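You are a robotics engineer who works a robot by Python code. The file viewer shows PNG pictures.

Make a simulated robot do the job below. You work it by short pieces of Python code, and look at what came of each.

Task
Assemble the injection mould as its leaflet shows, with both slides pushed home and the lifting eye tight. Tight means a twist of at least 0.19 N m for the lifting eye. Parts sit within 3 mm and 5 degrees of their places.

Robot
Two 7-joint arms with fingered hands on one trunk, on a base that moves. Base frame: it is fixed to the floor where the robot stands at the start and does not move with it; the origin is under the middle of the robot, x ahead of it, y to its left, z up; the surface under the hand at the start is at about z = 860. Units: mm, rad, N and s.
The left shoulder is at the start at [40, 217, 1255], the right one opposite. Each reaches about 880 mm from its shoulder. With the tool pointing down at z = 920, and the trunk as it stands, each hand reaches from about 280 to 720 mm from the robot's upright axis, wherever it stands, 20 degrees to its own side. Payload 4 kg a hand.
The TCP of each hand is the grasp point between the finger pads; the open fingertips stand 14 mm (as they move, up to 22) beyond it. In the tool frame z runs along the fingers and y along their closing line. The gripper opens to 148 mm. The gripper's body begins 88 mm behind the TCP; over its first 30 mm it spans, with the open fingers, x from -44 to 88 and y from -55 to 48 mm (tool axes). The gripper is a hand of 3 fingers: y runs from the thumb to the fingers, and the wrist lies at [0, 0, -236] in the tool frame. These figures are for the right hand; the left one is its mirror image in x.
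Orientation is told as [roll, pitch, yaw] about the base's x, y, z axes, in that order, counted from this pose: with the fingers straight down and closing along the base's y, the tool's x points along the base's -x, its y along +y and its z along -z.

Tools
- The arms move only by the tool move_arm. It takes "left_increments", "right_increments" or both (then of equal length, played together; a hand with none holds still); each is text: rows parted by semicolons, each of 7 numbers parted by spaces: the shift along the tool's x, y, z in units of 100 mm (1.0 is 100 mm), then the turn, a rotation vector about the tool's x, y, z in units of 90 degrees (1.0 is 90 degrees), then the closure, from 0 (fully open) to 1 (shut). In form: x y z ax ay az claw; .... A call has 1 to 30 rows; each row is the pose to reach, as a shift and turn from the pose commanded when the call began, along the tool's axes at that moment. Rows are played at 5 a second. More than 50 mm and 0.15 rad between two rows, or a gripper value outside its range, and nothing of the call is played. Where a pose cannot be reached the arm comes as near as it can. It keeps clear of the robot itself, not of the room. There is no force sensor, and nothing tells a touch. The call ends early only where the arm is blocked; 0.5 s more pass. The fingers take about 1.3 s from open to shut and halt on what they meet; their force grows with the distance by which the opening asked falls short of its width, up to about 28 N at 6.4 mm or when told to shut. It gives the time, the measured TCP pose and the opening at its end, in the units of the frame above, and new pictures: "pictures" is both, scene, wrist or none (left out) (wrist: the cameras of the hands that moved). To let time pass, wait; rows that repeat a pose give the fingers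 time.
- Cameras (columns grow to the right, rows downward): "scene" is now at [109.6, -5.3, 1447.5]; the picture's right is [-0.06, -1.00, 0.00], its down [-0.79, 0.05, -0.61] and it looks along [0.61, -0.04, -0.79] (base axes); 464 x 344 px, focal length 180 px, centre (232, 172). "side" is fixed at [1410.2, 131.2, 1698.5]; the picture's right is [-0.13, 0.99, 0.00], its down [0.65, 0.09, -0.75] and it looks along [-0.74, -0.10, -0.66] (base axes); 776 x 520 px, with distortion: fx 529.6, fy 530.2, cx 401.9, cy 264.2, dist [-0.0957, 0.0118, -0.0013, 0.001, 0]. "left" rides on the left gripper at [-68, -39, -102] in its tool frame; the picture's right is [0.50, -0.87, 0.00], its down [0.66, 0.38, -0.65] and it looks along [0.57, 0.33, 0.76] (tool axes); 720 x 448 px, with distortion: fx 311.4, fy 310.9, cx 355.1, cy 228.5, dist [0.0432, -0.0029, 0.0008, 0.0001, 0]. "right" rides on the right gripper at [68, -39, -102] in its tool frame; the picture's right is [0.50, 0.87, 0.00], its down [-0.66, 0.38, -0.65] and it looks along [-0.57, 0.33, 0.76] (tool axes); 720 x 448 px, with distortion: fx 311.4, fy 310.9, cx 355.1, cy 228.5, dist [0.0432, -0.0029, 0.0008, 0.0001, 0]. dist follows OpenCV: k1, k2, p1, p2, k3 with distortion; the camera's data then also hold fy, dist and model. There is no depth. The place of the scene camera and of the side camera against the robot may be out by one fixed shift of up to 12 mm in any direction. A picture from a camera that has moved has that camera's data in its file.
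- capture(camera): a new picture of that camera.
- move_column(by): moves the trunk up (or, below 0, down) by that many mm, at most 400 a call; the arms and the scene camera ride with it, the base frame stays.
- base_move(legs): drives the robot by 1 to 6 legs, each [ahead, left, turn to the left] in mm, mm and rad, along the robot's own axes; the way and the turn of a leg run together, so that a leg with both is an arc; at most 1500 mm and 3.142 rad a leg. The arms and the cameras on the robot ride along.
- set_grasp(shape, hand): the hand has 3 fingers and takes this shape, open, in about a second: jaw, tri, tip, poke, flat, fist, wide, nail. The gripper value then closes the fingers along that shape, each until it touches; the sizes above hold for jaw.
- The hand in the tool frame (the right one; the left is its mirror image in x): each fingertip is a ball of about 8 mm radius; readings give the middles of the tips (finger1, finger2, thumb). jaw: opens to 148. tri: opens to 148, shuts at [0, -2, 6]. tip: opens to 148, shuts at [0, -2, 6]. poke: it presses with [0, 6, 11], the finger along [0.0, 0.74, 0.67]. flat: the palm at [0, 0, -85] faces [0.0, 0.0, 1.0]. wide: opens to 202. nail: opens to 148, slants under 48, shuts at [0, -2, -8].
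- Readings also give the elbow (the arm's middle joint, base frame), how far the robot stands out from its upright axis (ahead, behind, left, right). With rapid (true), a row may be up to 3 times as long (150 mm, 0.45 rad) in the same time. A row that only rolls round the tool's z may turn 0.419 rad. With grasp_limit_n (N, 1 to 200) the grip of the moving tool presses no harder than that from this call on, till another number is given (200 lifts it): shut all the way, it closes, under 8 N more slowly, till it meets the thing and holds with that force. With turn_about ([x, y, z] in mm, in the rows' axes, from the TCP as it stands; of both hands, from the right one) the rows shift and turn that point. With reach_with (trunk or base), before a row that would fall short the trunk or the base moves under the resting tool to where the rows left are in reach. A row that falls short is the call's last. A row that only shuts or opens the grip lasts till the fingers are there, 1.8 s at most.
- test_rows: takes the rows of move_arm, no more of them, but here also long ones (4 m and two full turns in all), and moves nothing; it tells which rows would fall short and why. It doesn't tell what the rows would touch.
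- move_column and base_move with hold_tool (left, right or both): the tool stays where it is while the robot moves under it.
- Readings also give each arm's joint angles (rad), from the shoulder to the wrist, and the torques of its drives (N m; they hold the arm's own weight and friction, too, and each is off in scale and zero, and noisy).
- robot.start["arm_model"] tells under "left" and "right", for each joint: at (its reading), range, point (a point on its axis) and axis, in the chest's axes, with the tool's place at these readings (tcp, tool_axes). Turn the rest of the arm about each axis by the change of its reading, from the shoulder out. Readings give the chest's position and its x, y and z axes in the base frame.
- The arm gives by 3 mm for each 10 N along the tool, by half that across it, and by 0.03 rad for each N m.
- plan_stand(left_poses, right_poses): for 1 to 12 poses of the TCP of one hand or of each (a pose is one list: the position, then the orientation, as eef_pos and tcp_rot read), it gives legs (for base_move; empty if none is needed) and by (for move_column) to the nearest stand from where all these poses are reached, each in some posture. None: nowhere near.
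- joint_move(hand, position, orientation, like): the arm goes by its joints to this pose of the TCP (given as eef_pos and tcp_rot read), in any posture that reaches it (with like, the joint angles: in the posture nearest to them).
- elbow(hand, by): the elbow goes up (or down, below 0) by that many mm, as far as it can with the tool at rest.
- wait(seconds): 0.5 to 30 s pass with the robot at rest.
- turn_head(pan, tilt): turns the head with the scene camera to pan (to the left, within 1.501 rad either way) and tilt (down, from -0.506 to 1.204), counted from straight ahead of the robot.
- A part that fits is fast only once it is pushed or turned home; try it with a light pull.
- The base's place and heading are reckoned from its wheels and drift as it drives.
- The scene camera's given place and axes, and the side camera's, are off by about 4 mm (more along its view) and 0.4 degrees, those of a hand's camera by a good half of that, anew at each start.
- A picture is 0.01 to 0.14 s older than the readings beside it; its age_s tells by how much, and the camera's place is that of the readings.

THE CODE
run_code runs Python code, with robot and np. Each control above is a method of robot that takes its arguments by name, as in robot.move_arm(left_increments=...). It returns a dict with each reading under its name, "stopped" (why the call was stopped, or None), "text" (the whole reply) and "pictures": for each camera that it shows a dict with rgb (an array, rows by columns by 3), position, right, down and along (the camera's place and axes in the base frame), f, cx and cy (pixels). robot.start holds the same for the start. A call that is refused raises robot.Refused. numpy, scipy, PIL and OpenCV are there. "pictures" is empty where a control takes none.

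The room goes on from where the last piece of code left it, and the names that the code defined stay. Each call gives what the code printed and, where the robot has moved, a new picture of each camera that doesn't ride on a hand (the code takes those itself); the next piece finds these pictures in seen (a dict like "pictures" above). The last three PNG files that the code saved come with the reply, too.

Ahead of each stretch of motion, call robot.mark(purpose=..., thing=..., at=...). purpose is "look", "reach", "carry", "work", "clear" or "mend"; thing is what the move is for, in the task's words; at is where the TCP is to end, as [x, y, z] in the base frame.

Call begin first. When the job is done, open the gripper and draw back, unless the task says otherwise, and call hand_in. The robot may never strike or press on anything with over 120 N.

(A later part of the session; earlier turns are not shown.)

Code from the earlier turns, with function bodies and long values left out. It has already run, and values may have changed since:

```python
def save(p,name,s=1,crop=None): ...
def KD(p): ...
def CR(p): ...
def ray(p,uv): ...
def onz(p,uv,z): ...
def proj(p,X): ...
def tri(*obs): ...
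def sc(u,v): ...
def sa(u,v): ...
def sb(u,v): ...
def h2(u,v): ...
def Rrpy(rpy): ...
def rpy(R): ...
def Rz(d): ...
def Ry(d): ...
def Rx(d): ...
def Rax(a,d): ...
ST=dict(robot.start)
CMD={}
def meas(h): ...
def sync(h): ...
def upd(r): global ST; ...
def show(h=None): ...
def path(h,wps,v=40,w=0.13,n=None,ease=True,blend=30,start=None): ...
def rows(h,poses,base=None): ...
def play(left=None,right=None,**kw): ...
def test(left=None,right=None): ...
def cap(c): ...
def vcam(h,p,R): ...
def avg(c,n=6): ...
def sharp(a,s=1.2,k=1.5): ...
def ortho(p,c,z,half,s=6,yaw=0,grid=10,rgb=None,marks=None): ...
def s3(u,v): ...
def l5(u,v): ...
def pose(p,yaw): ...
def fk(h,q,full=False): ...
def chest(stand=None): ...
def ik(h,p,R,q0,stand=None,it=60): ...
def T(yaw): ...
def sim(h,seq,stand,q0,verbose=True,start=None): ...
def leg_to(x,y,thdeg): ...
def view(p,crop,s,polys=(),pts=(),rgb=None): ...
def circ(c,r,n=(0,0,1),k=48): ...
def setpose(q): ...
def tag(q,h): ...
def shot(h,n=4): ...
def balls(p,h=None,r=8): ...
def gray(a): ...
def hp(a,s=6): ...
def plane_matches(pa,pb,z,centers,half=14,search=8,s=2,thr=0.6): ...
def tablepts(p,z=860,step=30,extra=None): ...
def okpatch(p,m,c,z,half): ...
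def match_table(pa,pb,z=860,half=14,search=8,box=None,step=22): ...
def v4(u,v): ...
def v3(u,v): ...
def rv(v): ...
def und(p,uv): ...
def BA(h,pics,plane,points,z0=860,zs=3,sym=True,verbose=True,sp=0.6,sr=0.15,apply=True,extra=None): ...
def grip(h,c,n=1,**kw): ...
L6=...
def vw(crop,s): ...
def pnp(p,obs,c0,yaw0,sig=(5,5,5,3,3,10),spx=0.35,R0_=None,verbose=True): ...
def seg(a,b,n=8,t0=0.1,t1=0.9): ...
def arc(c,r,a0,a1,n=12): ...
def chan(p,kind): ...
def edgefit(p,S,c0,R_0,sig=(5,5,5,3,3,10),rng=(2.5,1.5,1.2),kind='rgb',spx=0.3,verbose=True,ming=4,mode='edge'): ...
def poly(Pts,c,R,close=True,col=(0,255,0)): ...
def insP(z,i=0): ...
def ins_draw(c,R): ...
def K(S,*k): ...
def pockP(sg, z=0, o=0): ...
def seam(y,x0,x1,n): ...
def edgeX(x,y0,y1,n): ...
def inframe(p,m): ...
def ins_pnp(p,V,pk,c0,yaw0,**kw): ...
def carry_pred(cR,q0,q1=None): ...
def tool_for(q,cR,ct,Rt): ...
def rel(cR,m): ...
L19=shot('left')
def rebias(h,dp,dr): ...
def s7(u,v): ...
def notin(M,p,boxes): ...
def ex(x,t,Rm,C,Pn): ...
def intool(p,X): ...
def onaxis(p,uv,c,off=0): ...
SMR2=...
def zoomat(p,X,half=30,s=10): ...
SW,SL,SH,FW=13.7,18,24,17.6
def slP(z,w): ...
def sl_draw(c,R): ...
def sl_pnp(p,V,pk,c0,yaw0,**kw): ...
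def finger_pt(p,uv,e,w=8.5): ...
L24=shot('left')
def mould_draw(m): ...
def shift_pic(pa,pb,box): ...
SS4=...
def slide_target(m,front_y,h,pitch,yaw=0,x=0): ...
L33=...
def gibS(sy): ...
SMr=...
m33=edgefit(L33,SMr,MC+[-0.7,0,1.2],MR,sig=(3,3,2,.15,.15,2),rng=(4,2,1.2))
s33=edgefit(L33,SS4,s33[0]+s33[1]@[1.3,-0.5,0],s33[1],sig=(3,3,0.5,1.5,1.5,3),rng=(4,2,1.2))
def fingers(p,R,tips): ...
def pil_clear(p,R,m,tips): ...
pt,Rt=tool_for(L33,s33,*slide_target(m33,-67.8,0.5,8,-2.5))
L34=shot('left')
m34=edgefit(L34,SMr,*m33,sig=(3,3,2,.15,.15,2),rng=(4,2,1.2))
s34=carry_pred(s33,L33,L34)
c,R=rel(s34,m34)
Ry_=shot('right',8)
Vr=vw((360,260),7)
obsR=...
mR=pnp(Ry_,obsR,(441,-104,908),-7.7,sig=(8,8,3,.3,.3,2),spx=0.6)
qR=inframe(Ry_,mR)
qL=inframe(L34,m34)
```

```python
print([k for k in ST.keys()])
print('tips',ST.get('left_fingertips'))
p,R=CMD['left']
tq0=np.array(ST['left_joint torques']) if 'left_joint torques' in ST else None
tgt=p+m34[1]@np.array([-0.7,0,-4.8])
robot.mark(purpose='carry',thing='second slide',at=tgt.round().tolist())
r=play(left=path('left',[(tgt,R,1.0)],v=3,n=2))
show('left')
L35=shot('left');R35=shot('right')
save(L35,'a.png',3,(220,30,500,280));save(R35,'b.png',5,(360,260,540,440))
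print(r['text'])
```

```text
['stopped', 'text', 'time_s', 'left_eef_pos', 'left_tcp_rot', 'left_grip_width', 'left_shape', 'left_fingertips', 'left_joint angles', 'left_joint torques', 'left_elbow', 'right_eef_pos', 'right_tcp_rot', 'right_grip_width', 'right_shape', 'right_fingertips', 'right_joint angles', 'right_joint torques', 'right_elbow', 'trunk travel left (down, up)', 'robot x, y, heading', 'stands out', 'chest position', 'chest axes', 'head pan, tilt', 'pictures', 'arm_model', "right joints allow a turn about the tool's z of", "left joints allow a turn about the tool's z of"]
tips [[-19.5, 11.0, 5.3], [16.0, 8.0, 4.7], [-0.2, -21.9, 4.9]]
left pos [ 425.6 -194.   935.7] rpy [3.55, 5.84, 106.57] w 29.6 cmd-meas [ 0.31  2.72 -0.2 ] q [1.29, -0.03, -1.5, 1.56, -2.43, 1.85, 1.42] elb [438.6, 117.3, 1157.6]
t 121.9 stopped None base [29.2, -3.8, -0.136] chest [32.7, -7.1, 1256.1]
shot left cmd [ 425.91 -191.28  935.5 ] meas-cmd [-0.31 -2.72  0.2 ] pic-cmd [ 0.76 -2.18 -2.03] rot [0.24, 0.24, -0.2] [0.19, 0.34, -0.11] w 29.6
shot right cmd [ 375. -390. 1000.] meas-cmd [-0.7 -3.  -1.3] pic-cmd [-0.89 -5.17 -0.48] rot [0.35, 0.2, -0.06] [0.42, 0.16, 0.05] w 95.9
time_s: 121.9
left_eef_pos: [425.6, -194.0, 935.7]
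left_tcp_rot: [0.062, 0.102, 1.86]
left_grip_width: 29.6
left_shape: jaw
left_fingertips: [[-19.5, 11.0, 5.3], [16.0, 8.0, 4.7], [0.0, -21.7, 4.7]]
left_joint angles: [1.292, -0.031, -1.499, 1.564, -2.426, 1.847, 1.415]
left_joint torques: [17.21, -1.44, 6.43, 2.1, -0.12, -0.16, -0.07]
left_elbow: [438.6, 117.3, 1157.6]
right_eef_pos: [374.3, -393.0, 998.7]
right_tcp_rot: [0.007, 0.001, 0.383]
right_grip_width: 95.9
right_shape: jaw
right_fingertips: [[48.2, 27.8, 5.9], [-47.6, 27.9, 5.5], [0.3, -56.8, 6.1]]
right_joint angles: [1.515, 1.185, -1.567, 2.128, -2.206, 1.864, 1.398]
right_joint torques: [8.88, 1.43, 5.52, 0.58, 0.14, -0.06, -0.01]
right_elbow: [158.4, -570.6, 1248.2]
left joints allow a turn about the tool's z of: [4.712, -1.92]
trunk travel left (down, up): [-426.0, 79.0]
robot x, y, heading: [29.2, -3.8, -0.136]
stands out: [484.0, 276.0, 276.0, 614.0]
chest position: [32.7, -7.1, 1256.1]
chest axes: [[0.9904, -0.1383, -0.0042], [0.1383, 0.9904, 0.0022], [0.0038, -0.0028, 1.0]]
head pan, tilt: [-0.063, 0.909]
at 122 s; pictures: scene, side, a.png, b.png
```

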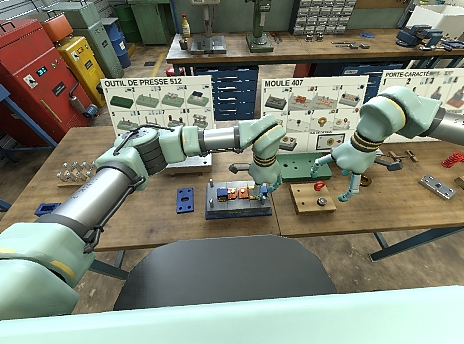

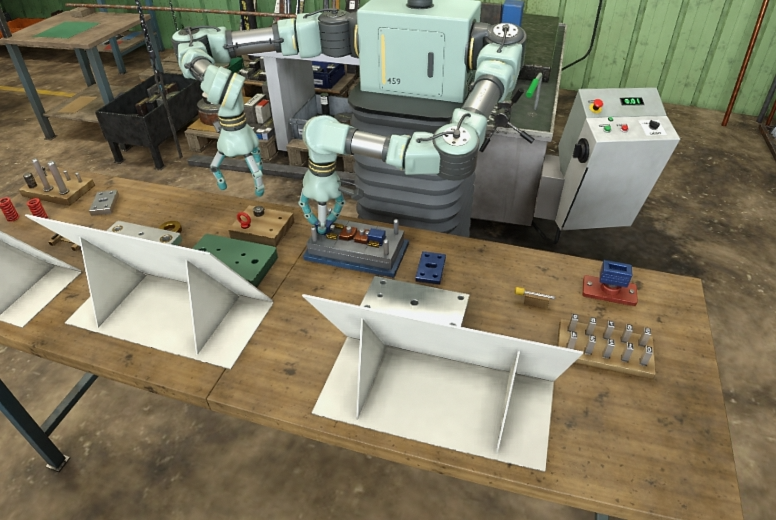

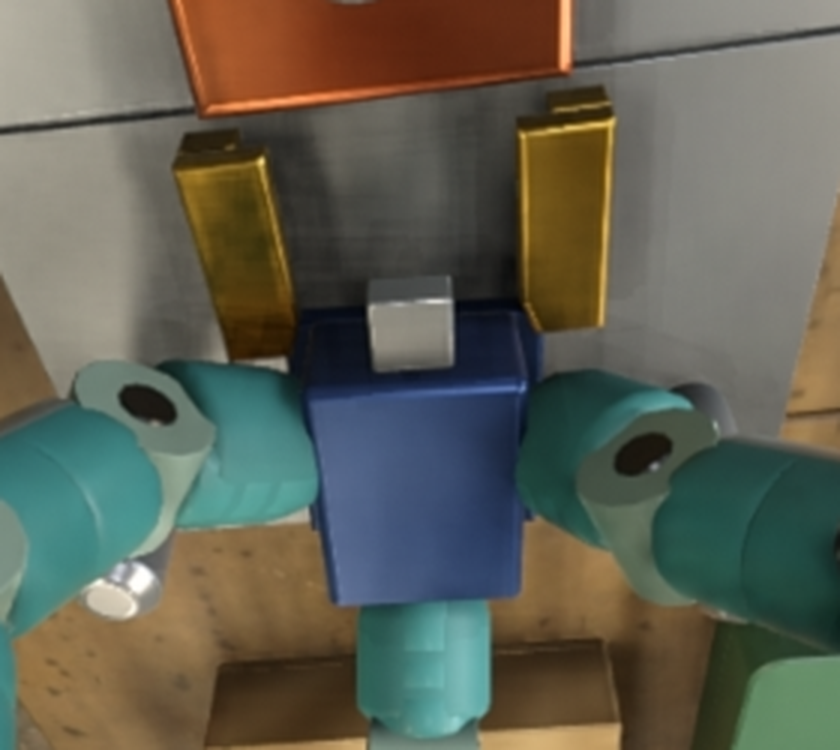

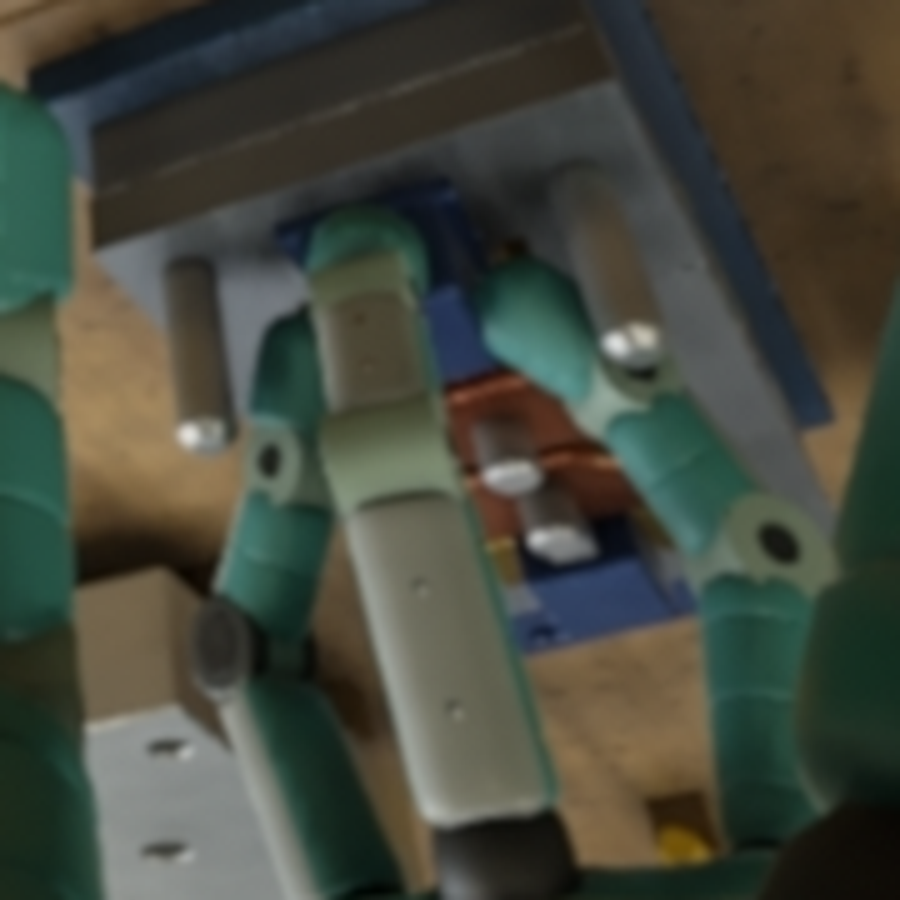

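```python
m35=edgefit(L35,SMR2,*m34,sig=(3,3,3,1,1,1))
sp=carry_pred(s34,L34,L35)
s35=edgefit(L35,SS4,*sp,sig=(2,2,2,3,3,3))
print('pred',sp[0])
c,R=rel(s35,m35);print('front edge',c+R@np.array([SL,0,0]))
c,R=rel(sp,m35);print('front edge pred',c+R@np.array([SL,0,0]))
print('SL,SW,SH,FW',SL,SW,SH,FW)
d=np.abs(L35['rgb'].astype(int)-L34['rgb'].astype(int)).sum(2)
a=np.hstack([view(L34,(290,100,430,250),5),view(L35,(290,100,430,250),5)])
save(a,'a.png')
save(view(L35,(220,30,500,280),4,mould_draw(m35)[1:]+sl_draw(*s35)),'b.png')
print(pil_clear(*CMD['left'],m35,ST['left_fingertips']))
```

```text
fit c [438.36, -104.97, 910.29] rpy [0.85, 0.64, -7.12] sd [0.6, 0.11, 0.69, 0.7, 0.84, 0.28] n 19 / 37 rms 0.32
fit c [426.75, -189.06, 909.37] rpy [-1.52, 5.78, 80.28] sd [0.17, 0.14, 0.18, 0.2, 0.73, 0.65] n 34 / 38 rms 0.39
pred [ 425.99 -189.81  909.02]
in mould frame: top [-1.09, -84.88, 0.33] rpy [-2.2, 6.61, 87.34]
front edge [ -0.25 -67.02  -1.74]
in mould frame: top [-1.74, -85.72, -0.01] rpy [-0.93, 8.83, 87.27]
front edge pred [ -0.89 -67.96  -2.77]
SL,SW,SH,FW 18 13.7 24 17.6
[np.float64(1.3), np.float64(31.0), np.float64(3.4)]
at 122 s; pictures: a.png, b.png
```

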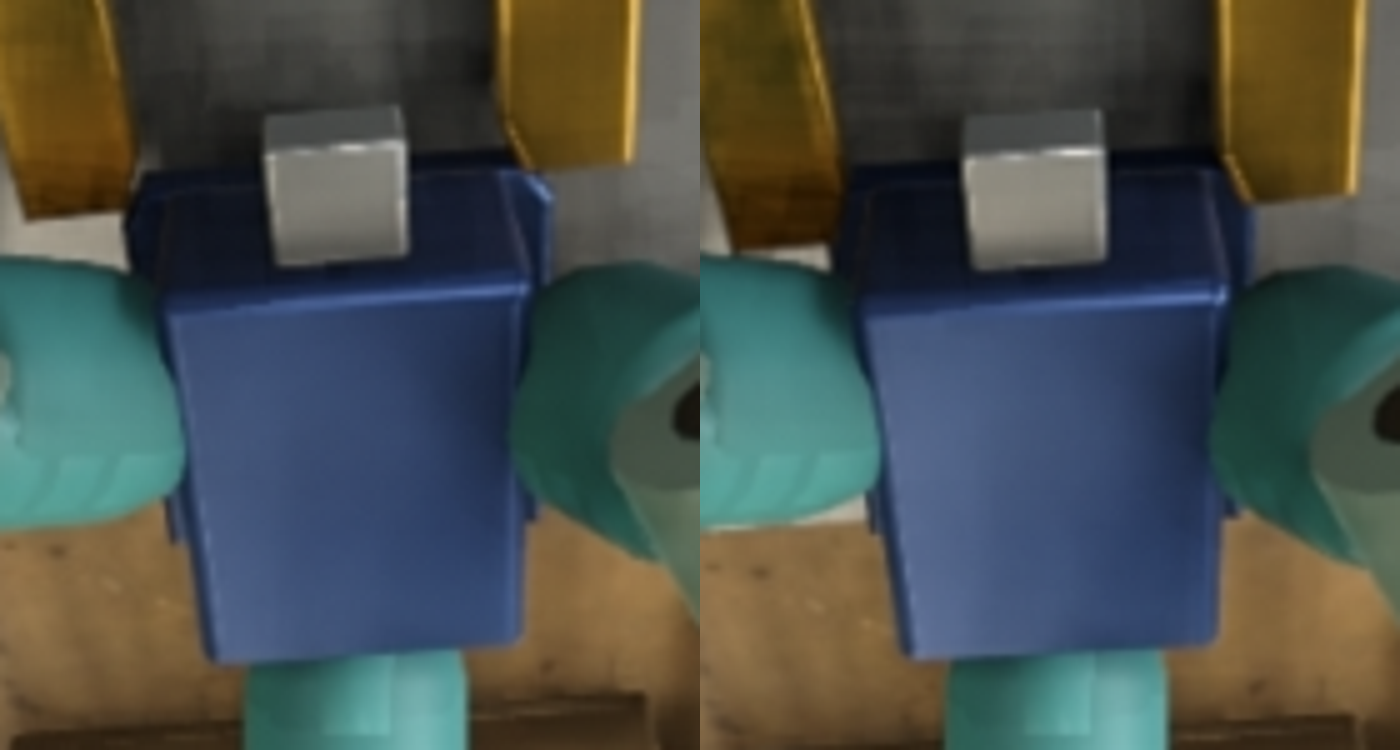

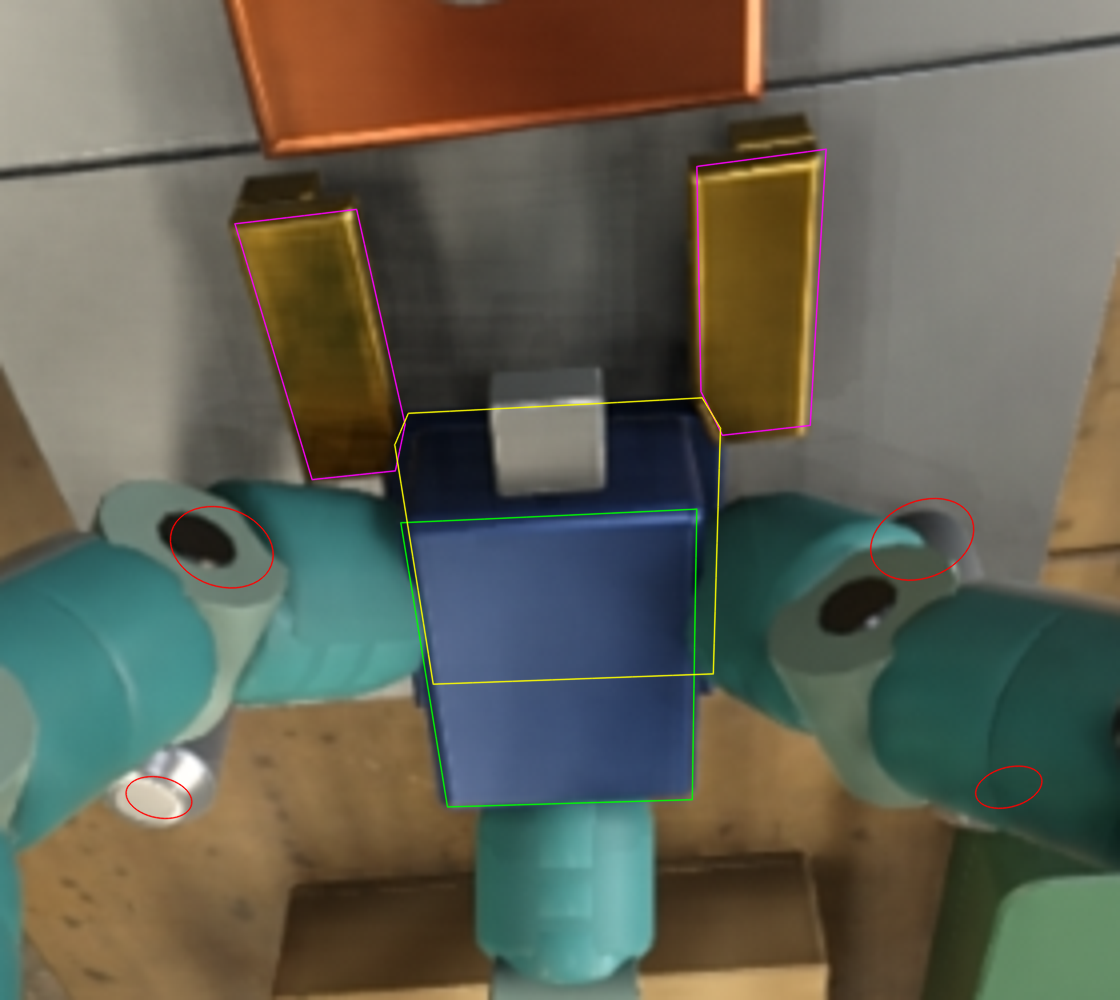

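```python
tips=ST['left_fingertips']
plan=[(-65.0,-1.9,5.6,-1.8),(-62.5,-2.0,4.0,-1.0),(-59.5,-2.1,2.3,-0.4),(-56,-2.2,0.8,0),(-52,-2.2,0,0)]
rws=[]
for fy,h,pt,yw in plan:
    ct,Rt=slide_target(m35,fy,h,pt,yw,0)
    # keep the slide's roll half-corrected only
    pp,RR=tool_for(L35,s35,ct,Rt)
    rws.append((pp,RR,1.0))
    lo=min((m35[1].T@(X-m35[0]))[2]-rad for f in fingers(pp,RR,tips) for X,rad in f)
    print(pp,rpy(RR),pil_clear(pp,RR,m35,tips),'lowest finger',round(lo,1))
print(CMD['left'][0],rpy(CMD['left'][1]))
```

```text
[ 427.6  -189.99  935.  ] [0.09 0.07 1.88] [np.float64(3.1), np.float64(29.6), np.float64(4.2)] lowest finger 8.3
[ 428.08 -188.3   934.34] [0.07 0.05 1.89] [np.float64(4.1), np.float64(28.4), np.float64(6.0)] lowest finger 7.9
[ 428.56 -186.14  933.63] [0.06 0.02 1.9 ] [np.float64(5.6), np.float64(27.1), np.float64(8.1)] lowest finger 7.5
[ 429.05 -183.36  932.99] [ 0.05 -0.    1.91] [np.float64(7.6), np.float64(26.0), np.float64(10.8)] lowest finger 7.1
[ 429.5  -179.74  932.73] [ 0.04 -0.01  1.91] [np.float64(10.6), np.float64(25.1), np.float64(14.0)] lowest finger 6.9
[ 425.91 -191.28  935.5 ] [0.06 0.11 1.86]
at 122 s; pictures: none, as the robot has not moved
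```

```python
for pp,RR,_ in rws:
    print([np.round(m35[1].T@(pp+RR@np.array(t)-m35[0]),1).tolist() for t in tips])
robot.mark(purpose='carry',thing='second slide',at=rws[3][0].round().tolist())
r=play(left=rws[:4])
show('left')
L36=shot('left');R36=shot('right')
m36=edgefit(L36,SMR2,*m35,sig=(3,3,3,1,1,1))
sp=carry_pred(s35,L35,L36)
s36=edgefit(L36,SS4,*sp,sig=(2,2,2,3,3,3))
c,R=rel(s36,m36);print('front edge',c+R@np.array([SL,0,0]))
c,R=rel(sp,m36);print('front edge pred',c+R@np.array([SL,0,0]))
print(ST['left_joint torques'],ST['left_fingertips'])
save(view(L36,(220,30,500,280),4,mould_draw(m36)[1:]+sl_draw(*s36)),'a.png');save(R36,'b.png',5,(360,260,540,440))
```

```text
[[-18.7, -72.8, 19.8], [-1.2, -103.6, 23.4], [19.2, -77.0, 19.6]]
[[-18.6, -71.2, 19.5], [-0.7, -101.8, 22.3], [19.3, -74.8, 19.1]]
[[-18.5, -69.0, 19.1], [-0.3, -99.5, 21.0], [19.4, -72.3, 18.7]]
[[-18.4, -66.2, 18.7], [0.0, -96.6, 19.8], [19.5, -69.2, 18.2]]
[[-18.4, -62.5, 18.6], [0.0, -92.9, 19.3], [19.5, -65.4, 18.0]]
left pos [ 430.3 -186.6  932.6] rpy [2.75, 0.17, 109.15] w 29.2 cmd-meas [-1.25  3.24  0.39] q [1.33, -0.07, -1.54, 1.48, -2.4, 1.92, 1.4] elb [438.4, 101.7, 1169.2]
t 123.1 stopped None base [29.2, -3.9, -0.136] chest [33.2, -8.6, 1255.8]
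shot left cmd [ 429.05 -183.36  932.99] meas-cmd [ 1.25 -3.24 -0.39] pic-cmd [ 1.04 -2.25  0.94] rot [-0.21, -0.05, -0.05] [-0.15, 0.03, -0.01] w 29.2
shot right cmd [ 375. -390. 1000.] meas-cmd [-0.5 -3.2 -1.5] pic-cmd [-0.73 -5.32 -0.67] rot [0.35, 0.2, -0.06] [0.44, 0.17, 0.07] w 95.9
fit c [438.96, -105.51, 910.2] rpy [0.96, -0.02, -8.21] sd [0.44, 0.06, 0.38, 0.41, 0.51, 0.17] n 19 / 37 rms 0.25
fit c [429.15, -179.25, 906.62] rpy [-1.61, 1.44, 82.48] sd [0.21, 0.14, 0.19, 0.18, 0.84, 0.56] n 31 / 38 rms 0.39
in mould frame: top [0.83, -74.43, -2.34] rpy [-1.57, 2.4, 90.69]
front edge [  0.61 -56.45  -3.09]
in mould frame: top [0.71, -73.54, -1.73] rpy [0.68, 0.9, 91.09]
front edge pred [  0.36 -55.54  -2.02]
[18.14, -0.3, 5.89, 1.64, -0.23, 0.3, -0.04] [[-19.8, 12.9, 5.0], [15.8, 8.7, 5.3], [0.2, -20.6, 4.6]]
at 123 s; pictures: scene, side, a.png, b.png
```

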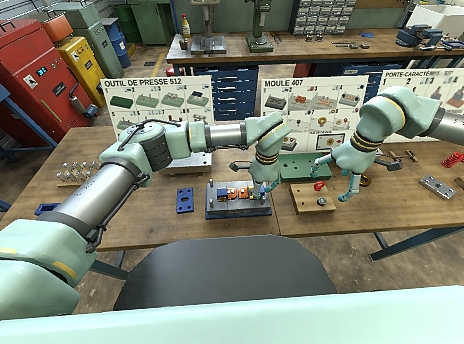

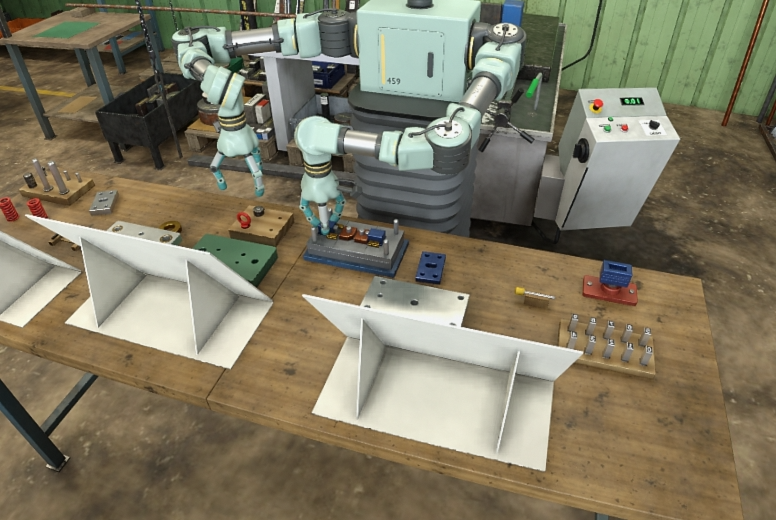

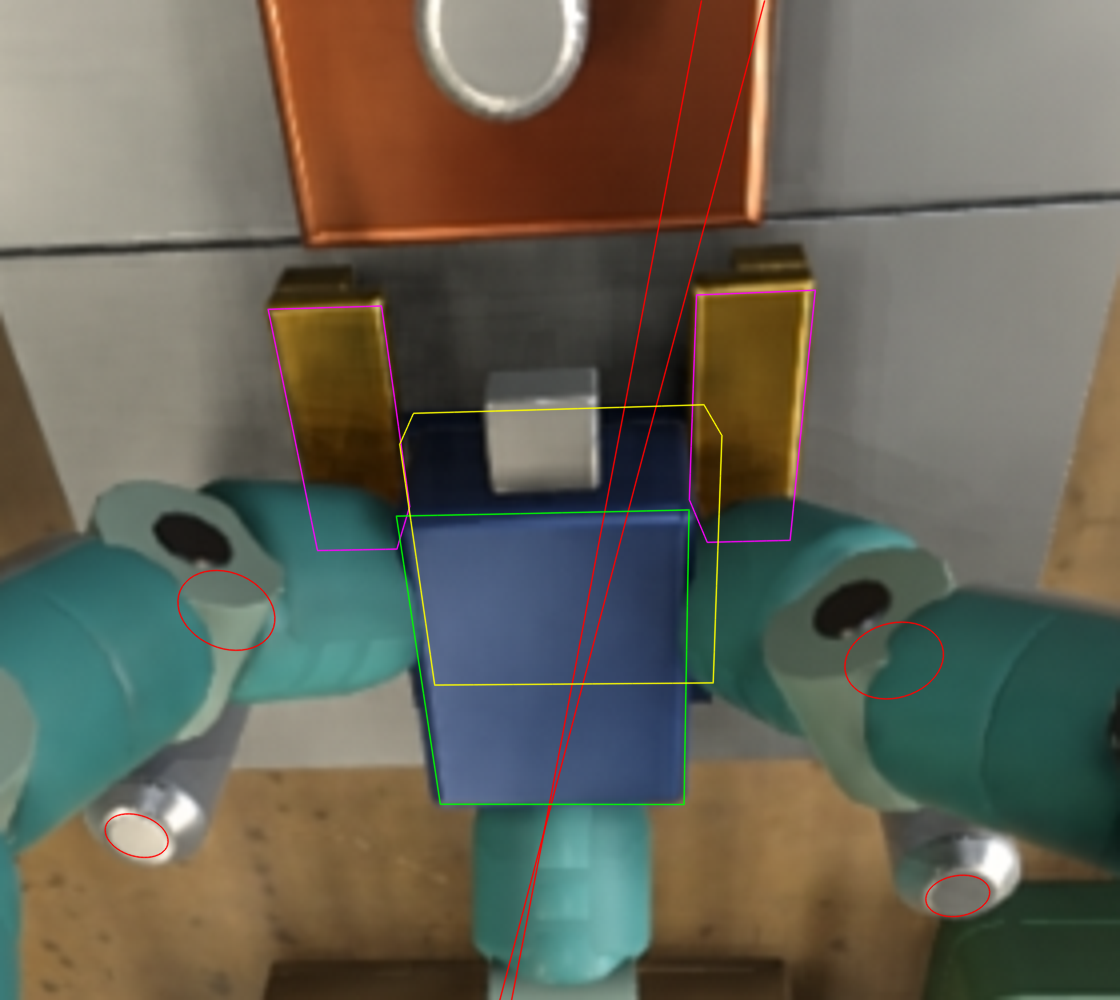

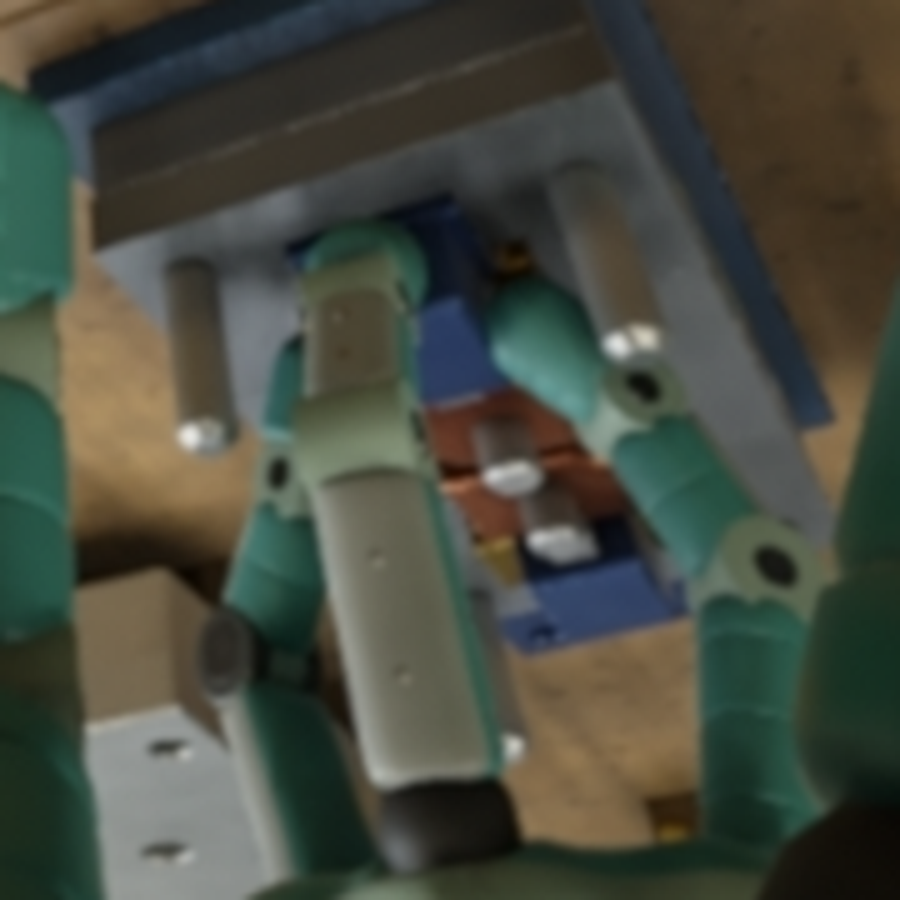

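```python
p,R=CMD['left'];ey=Rz(-7.6)@np.array([0,1.,0])
R1=rws[4][1]
tgt=p+ey*24+[0,0,-0.2]
robot.mark(purpose='work',thing='second slide',at=tgt.round().tolist())
r=play(left=path('left',[(p+ey*5+[0,0,-0.2],R1,1.0),(tgt,R1,1.0)],v=5,n=7))
show('left')
L37=shot('left');R37=shot('right')
m37=edgefit(L37,SMR2,*m36,sig=(3,3,3,1,1,1))
sp=carry_pred(s36,L36,L37)
s37=edgefit(L37,SS4,*sp,sig=(2,2,2,3,3,3))
c,R=rel(s37,m37);print('front edge',c+R@np.array([SL,0,0]))
c,R=rel(sp,m37);print('front edge pred',c+R@np.array([SL,0,0]))
print(ST['left_joint torques'],ST['left_fingertips'])
save(L37,'a.png',3.5,(200,0,520,290));save(R37,'b.png',5,(360,260,540,440))
```

```text
left pos [ 432.7 -165.2  934.1] rpy [2.29, -0.4, 109.15] w 28.2 cmd-meas [-0.47  5.63 -1.31] q [1.34, -0.02, -1.55, 1.55, -2.4, 1.92, 1.41] elb [445.7, 119.9, 1172.9]
t 125.0 stopped None base [29.2, -4.0, -0.138] chest [33.0, -8.0, 1257.4]
shot left cmd [ 432.23 -159.57  932.79] meas-cmd [ 0.47 -5.63  1.31] pic-cmd [ 1.96 -5.25  0.68] rot [-0.31, -0.2, -0.05] [-0.18, -0.22, -0.16] w 28.2
shot right cmd [ 375. -390. 1000.] meas-cmd [-0.1 -4.1  0.4] pic-cmd [-0.02 -5.67 -0.35] rot [0.35, 0.2, -0.06] [0.41, 0.11, -0.04] w 95.9
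fit c [438.93, -105.01, 910.0] rpy [1.07, 0.03, -7.92] sd [1.41, 1.08, 2.46, 0.8, 0.7, 0.37] n 8 / 37 rms 0.06
fit c [431.51, -154.4, 908.12] rpy [-0.68, -0.83, 82.66] sd [0.19, 0.22, 0.25, 0.25, 0.92, 0.71] n 29 / 38 rms 0.42
in mould frame: top [-0.55, -49.97, -0.95] rpy [-0.7, 0.24, 90.57]
front edge [ -0.73 -31.98  -1.02]
in mould frame: top [0.41, -50.58, -2.57] rpy [-1.62, 1.71, 90.39]
front edge pred [  0.28 -32.58  -3.11]
[17.43, 3.61, 5.0, 1.61, 0.09, 1.51, -0.08] [[-18.5, 12.7, 5.3], [15.4, 8.9, 6.1], [0.2, -20.8, 5.6]]
at 125 s; pictures: scene, side, a.png, b.png
```

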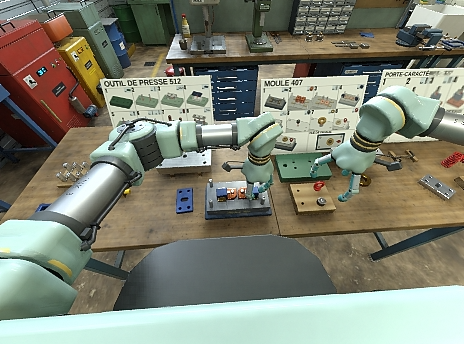

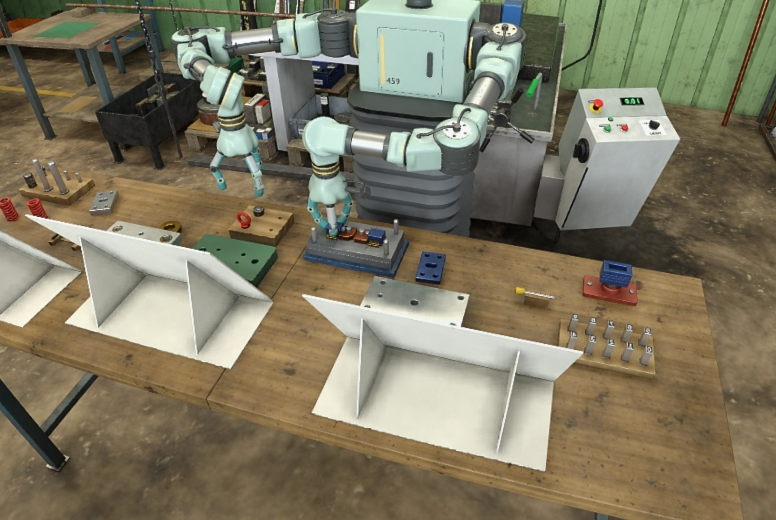

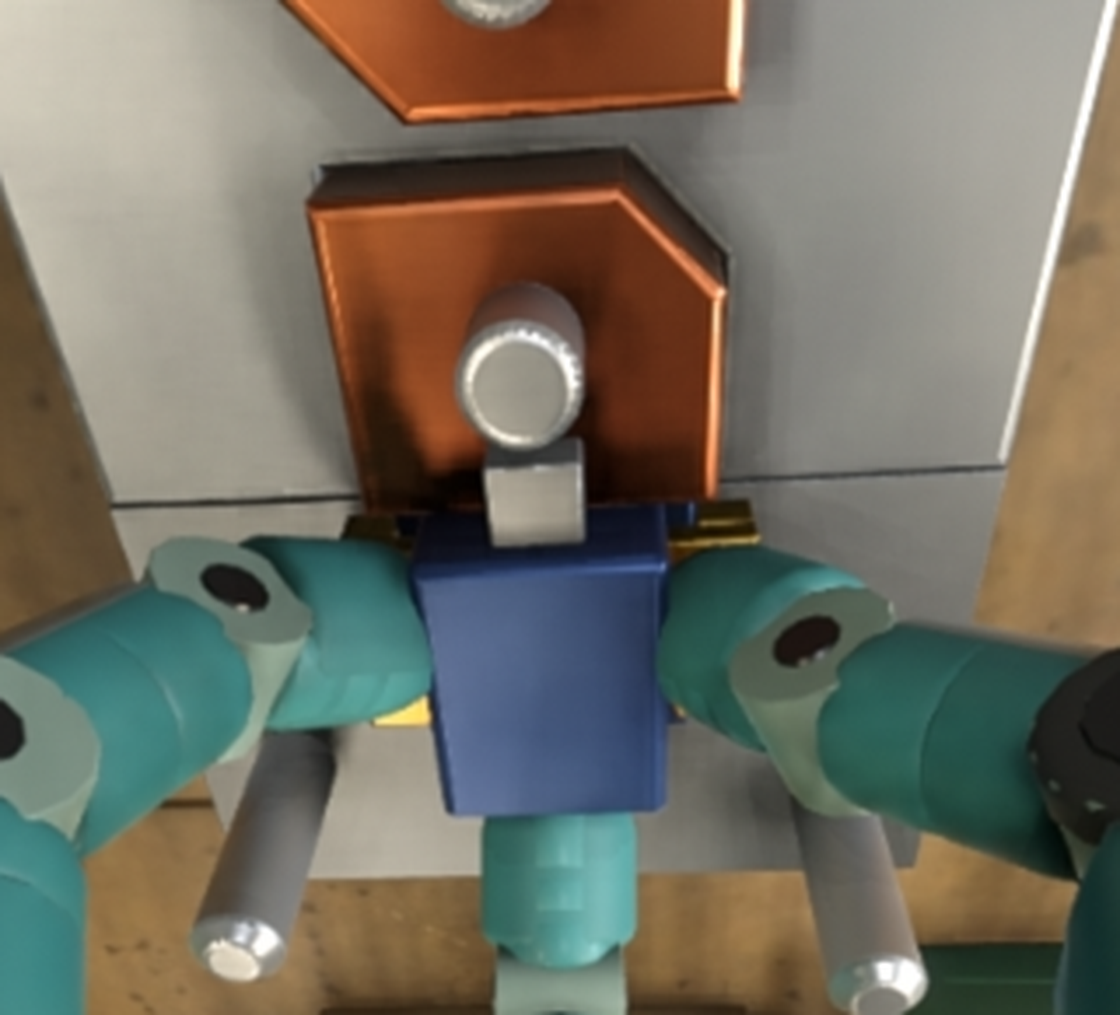

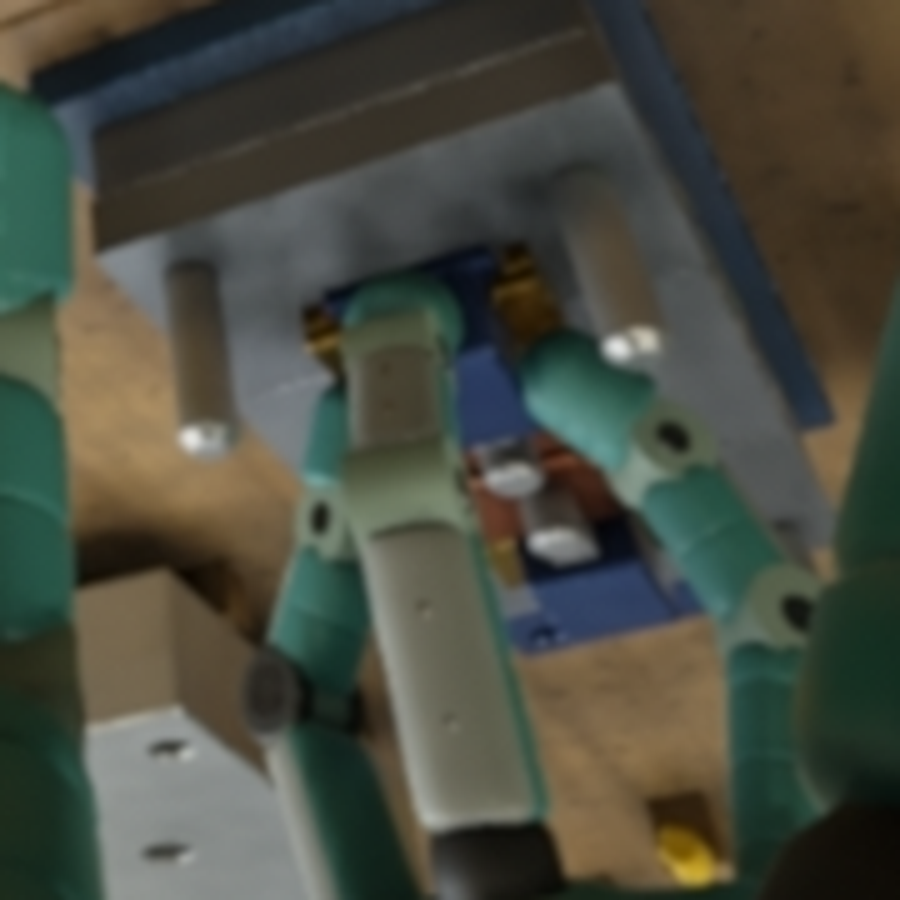

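```python
p,R=CMD['left']
tgt=p+ey*2.8
r=play(left=[(tgt,R,1.0)])
show('left')
L38=shot('left');R38=shot('right')
print(ST['left_joint torques'],ST['left_fingertips'])
a=np.hstack([view(L37,(290,100,430,250),5),view(L38,(290,100,430,250),5)])
save(a,'a.png')
a=np.hstack([view(R37,(410,295,480,380),9),view(R38,(410,295,480,380),9)])
save(a,'b.png')
```

```text
left pos [ 433.  -165.3  933.5] rpy [2.18, -0.29, 108.86] w 28.1 cmd-meas [-0.4   8.51 -0.71] q [1.34, -0.01, -1.55, 1.56, -2.4, 1.92, 1.41] elb [441.4, 122.0, 1170.2]
t 125.4 stopped None base [29.2, -4.0, -0.138] chest [34.3, -9.4, 1256.2]
shot left cmd [ 432.6  -156.79  932.79] meas-cmd [ 0.4  -8.51  0.71] pic-cmd [-0.01 -7.13 -0.32] rot [-0.39, -0.34, -0.34] [-0.37, -0.41, -0.27] w 28.1
shot right cmd [ 375. -390. 1000.] meas-cmd [ 0.1 -4.5  0.2] pic-cmd [ 0.17 -6.02 -0.63] rot [0.35, 0.2, -0.06] [0.44, 0.12, -0.04] w 95.9
[17.23, 4.56, 4.21, 1.6, 0.3, 2.25, 0.03] [[-18.7, 13.1, 5.0], [16.9, 9.8, 5.6], [0.2, -20.8, 5.6]]
at 125 s; pictures: scene, side, a.png, b.png
```

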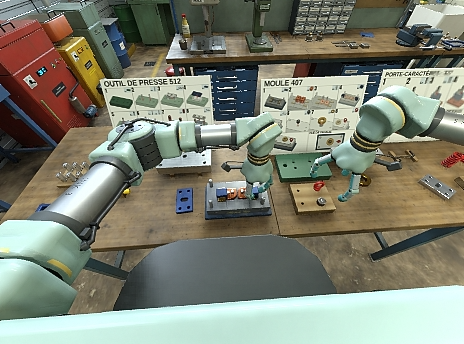

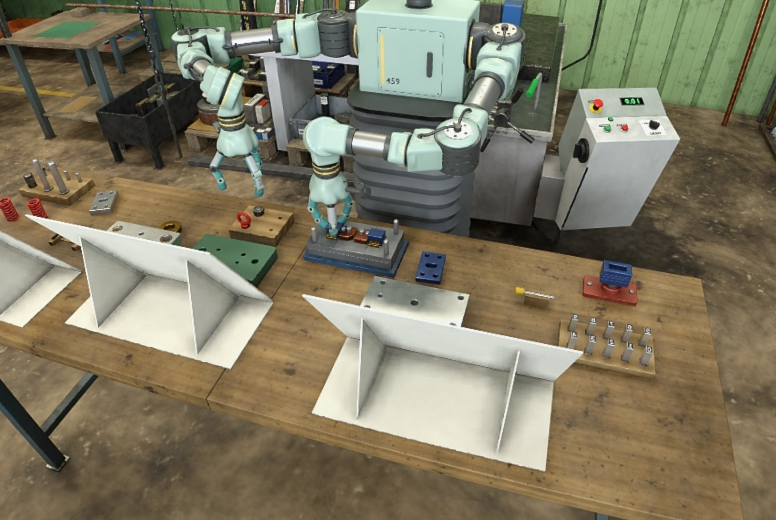

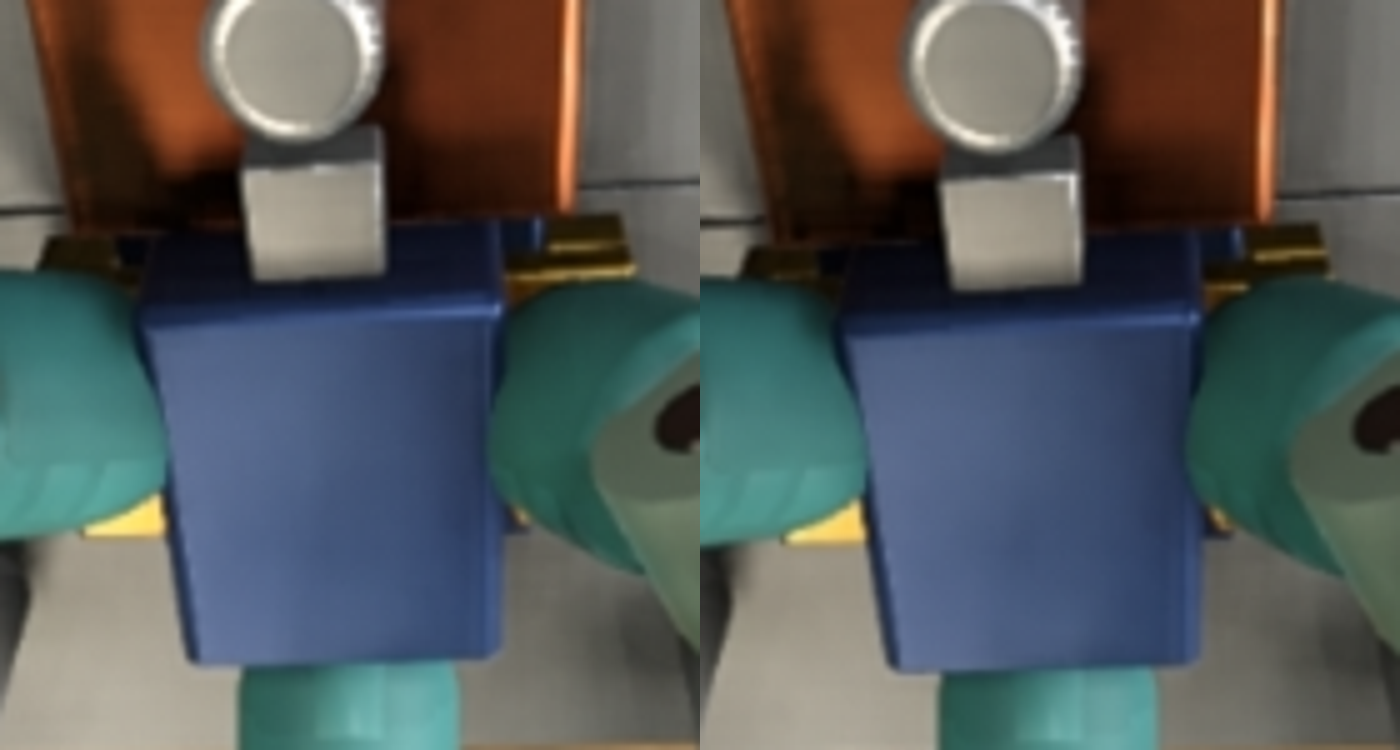

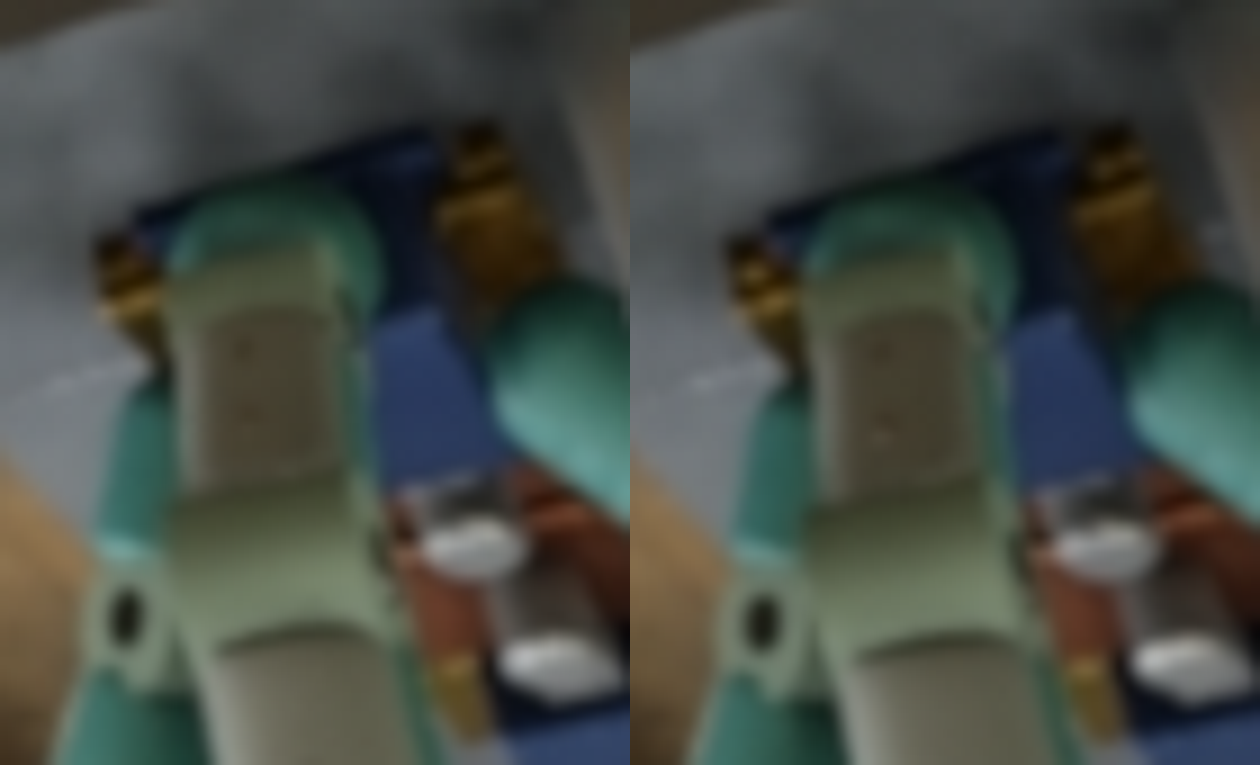

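```python
p,R=CMD['left']
pb=p-ey*4.5
PLc=np.array([650.,61.,919.]);PLy=-8.0
hov=PLc+Rz(PLy)@np.array([0,37,0])+[0,0,65]
seq=[(pb,R,1.0),(pb,R,0.66)]
up=pb+[0,0,55]
pth=path('left',[(up,T(109),0.62),(up+[60,70,15],T(128),0.4),(hov,T(172),0.0)],v=42,w=0.14,start=(pb,R,0.66),blend=25)
print(len(pth))
test(left=seq+pth+[(hov-[0,0,65],T(172),0.0)])
S0=avg('side',8)
save(view(S0,(345,262,485,342),9),'a.png')
```

```text
12
every row is in reach
left fingertips at the last pose, as now bent (base frame): [[635.0, 84.0, 913.0], [672.0, 82.0, 912.0], [659.0, 115.0, 913.0]]
at 125 s; pictures: scene, side, a.png
```

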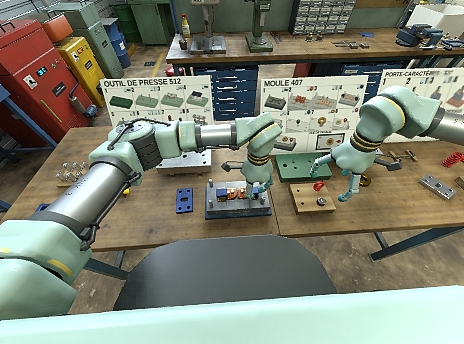

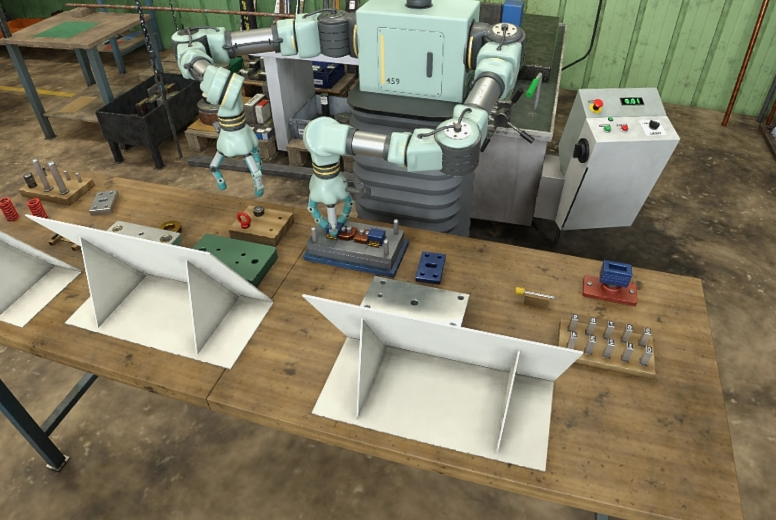

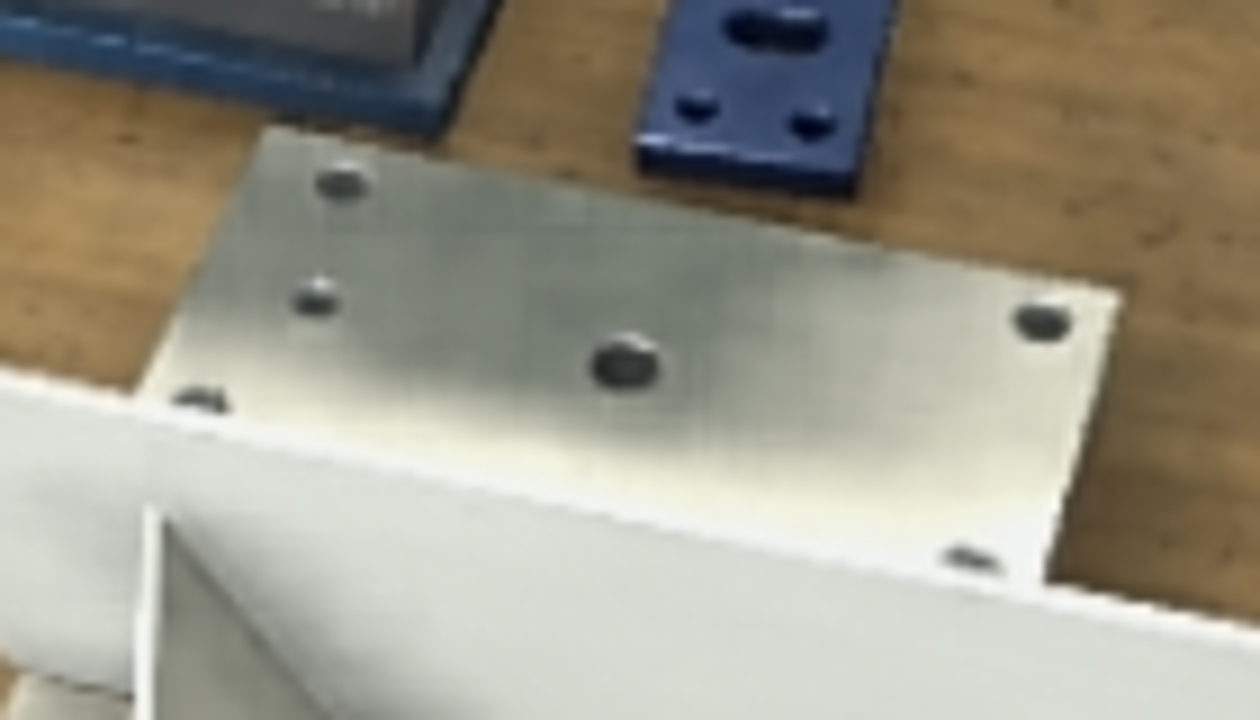

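```python
for uv in [(303,296),(582,352)]: print(onz(S0,uv,1128))
names=[k for k in list(globals()) if k[0]=='L' and k[1:].isdigit()]
best=[]
for k in names:
    q=globals()[k]
    if not isinstance(q,dict) or 'rgb' not in q: continue
    X=np.array([[595,68,900.]]);Xc=(X-q['position'])@CR(q)
    if Xc[0,2]>30:
        uv=proj(q,X)[0]
        if 0<uv[0]<720 and 0<uv[1]<448: print(k,q['position'],uv)
```

```text
[ 861.72  -96.3  1128.  ]
[ 917.31  316.27 1128.  ]
L2 [ 517.76  -92.97 1275.48] [288.23 127.6 ]
L6 [ 446.13 -166.25 1097.92] [191.57 275.01]
L7 [ 449.33 -169.91 1039.72] [162.72 332.33]
L8 [ 449.84 -169.58 1024.22] [151.31 350.04]
L9 [ 449.84 -169.28 1077.22] [181.6  293.45]
L10 [ 872.5   435.5  1057.22] [678.56 370.69]
L13 [ 873.36  439.07 1007.22] [703.29 433.21]
L18 [ 644.04  194.43 1142.22] [530.79  67.1 ]
L19 [ 485.84  351.05 1143.71] [634.77 192.98]
L24 [ 390.66   36.86 1056.62] [617.36 214.95]
L25 [ 390.29   41.81 1037.91] [626.21 257.67]
L26 [ 393.29   40.93 1031.61] [638.66 260.43]
L27 [ 391.8    27.35 1030.62] [674.3  252.55]
at 125 s; pictures: none, as the robot has not moved
```

```python
save(L24,'a.png',4,(440,100,720,400));save(L6,'b.png',4,(40,130,330,400));save(L19,'c.png',4,(480,100,720,340))
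```

```text
at 125 s; pictures: a.png, b.png, c.png
```

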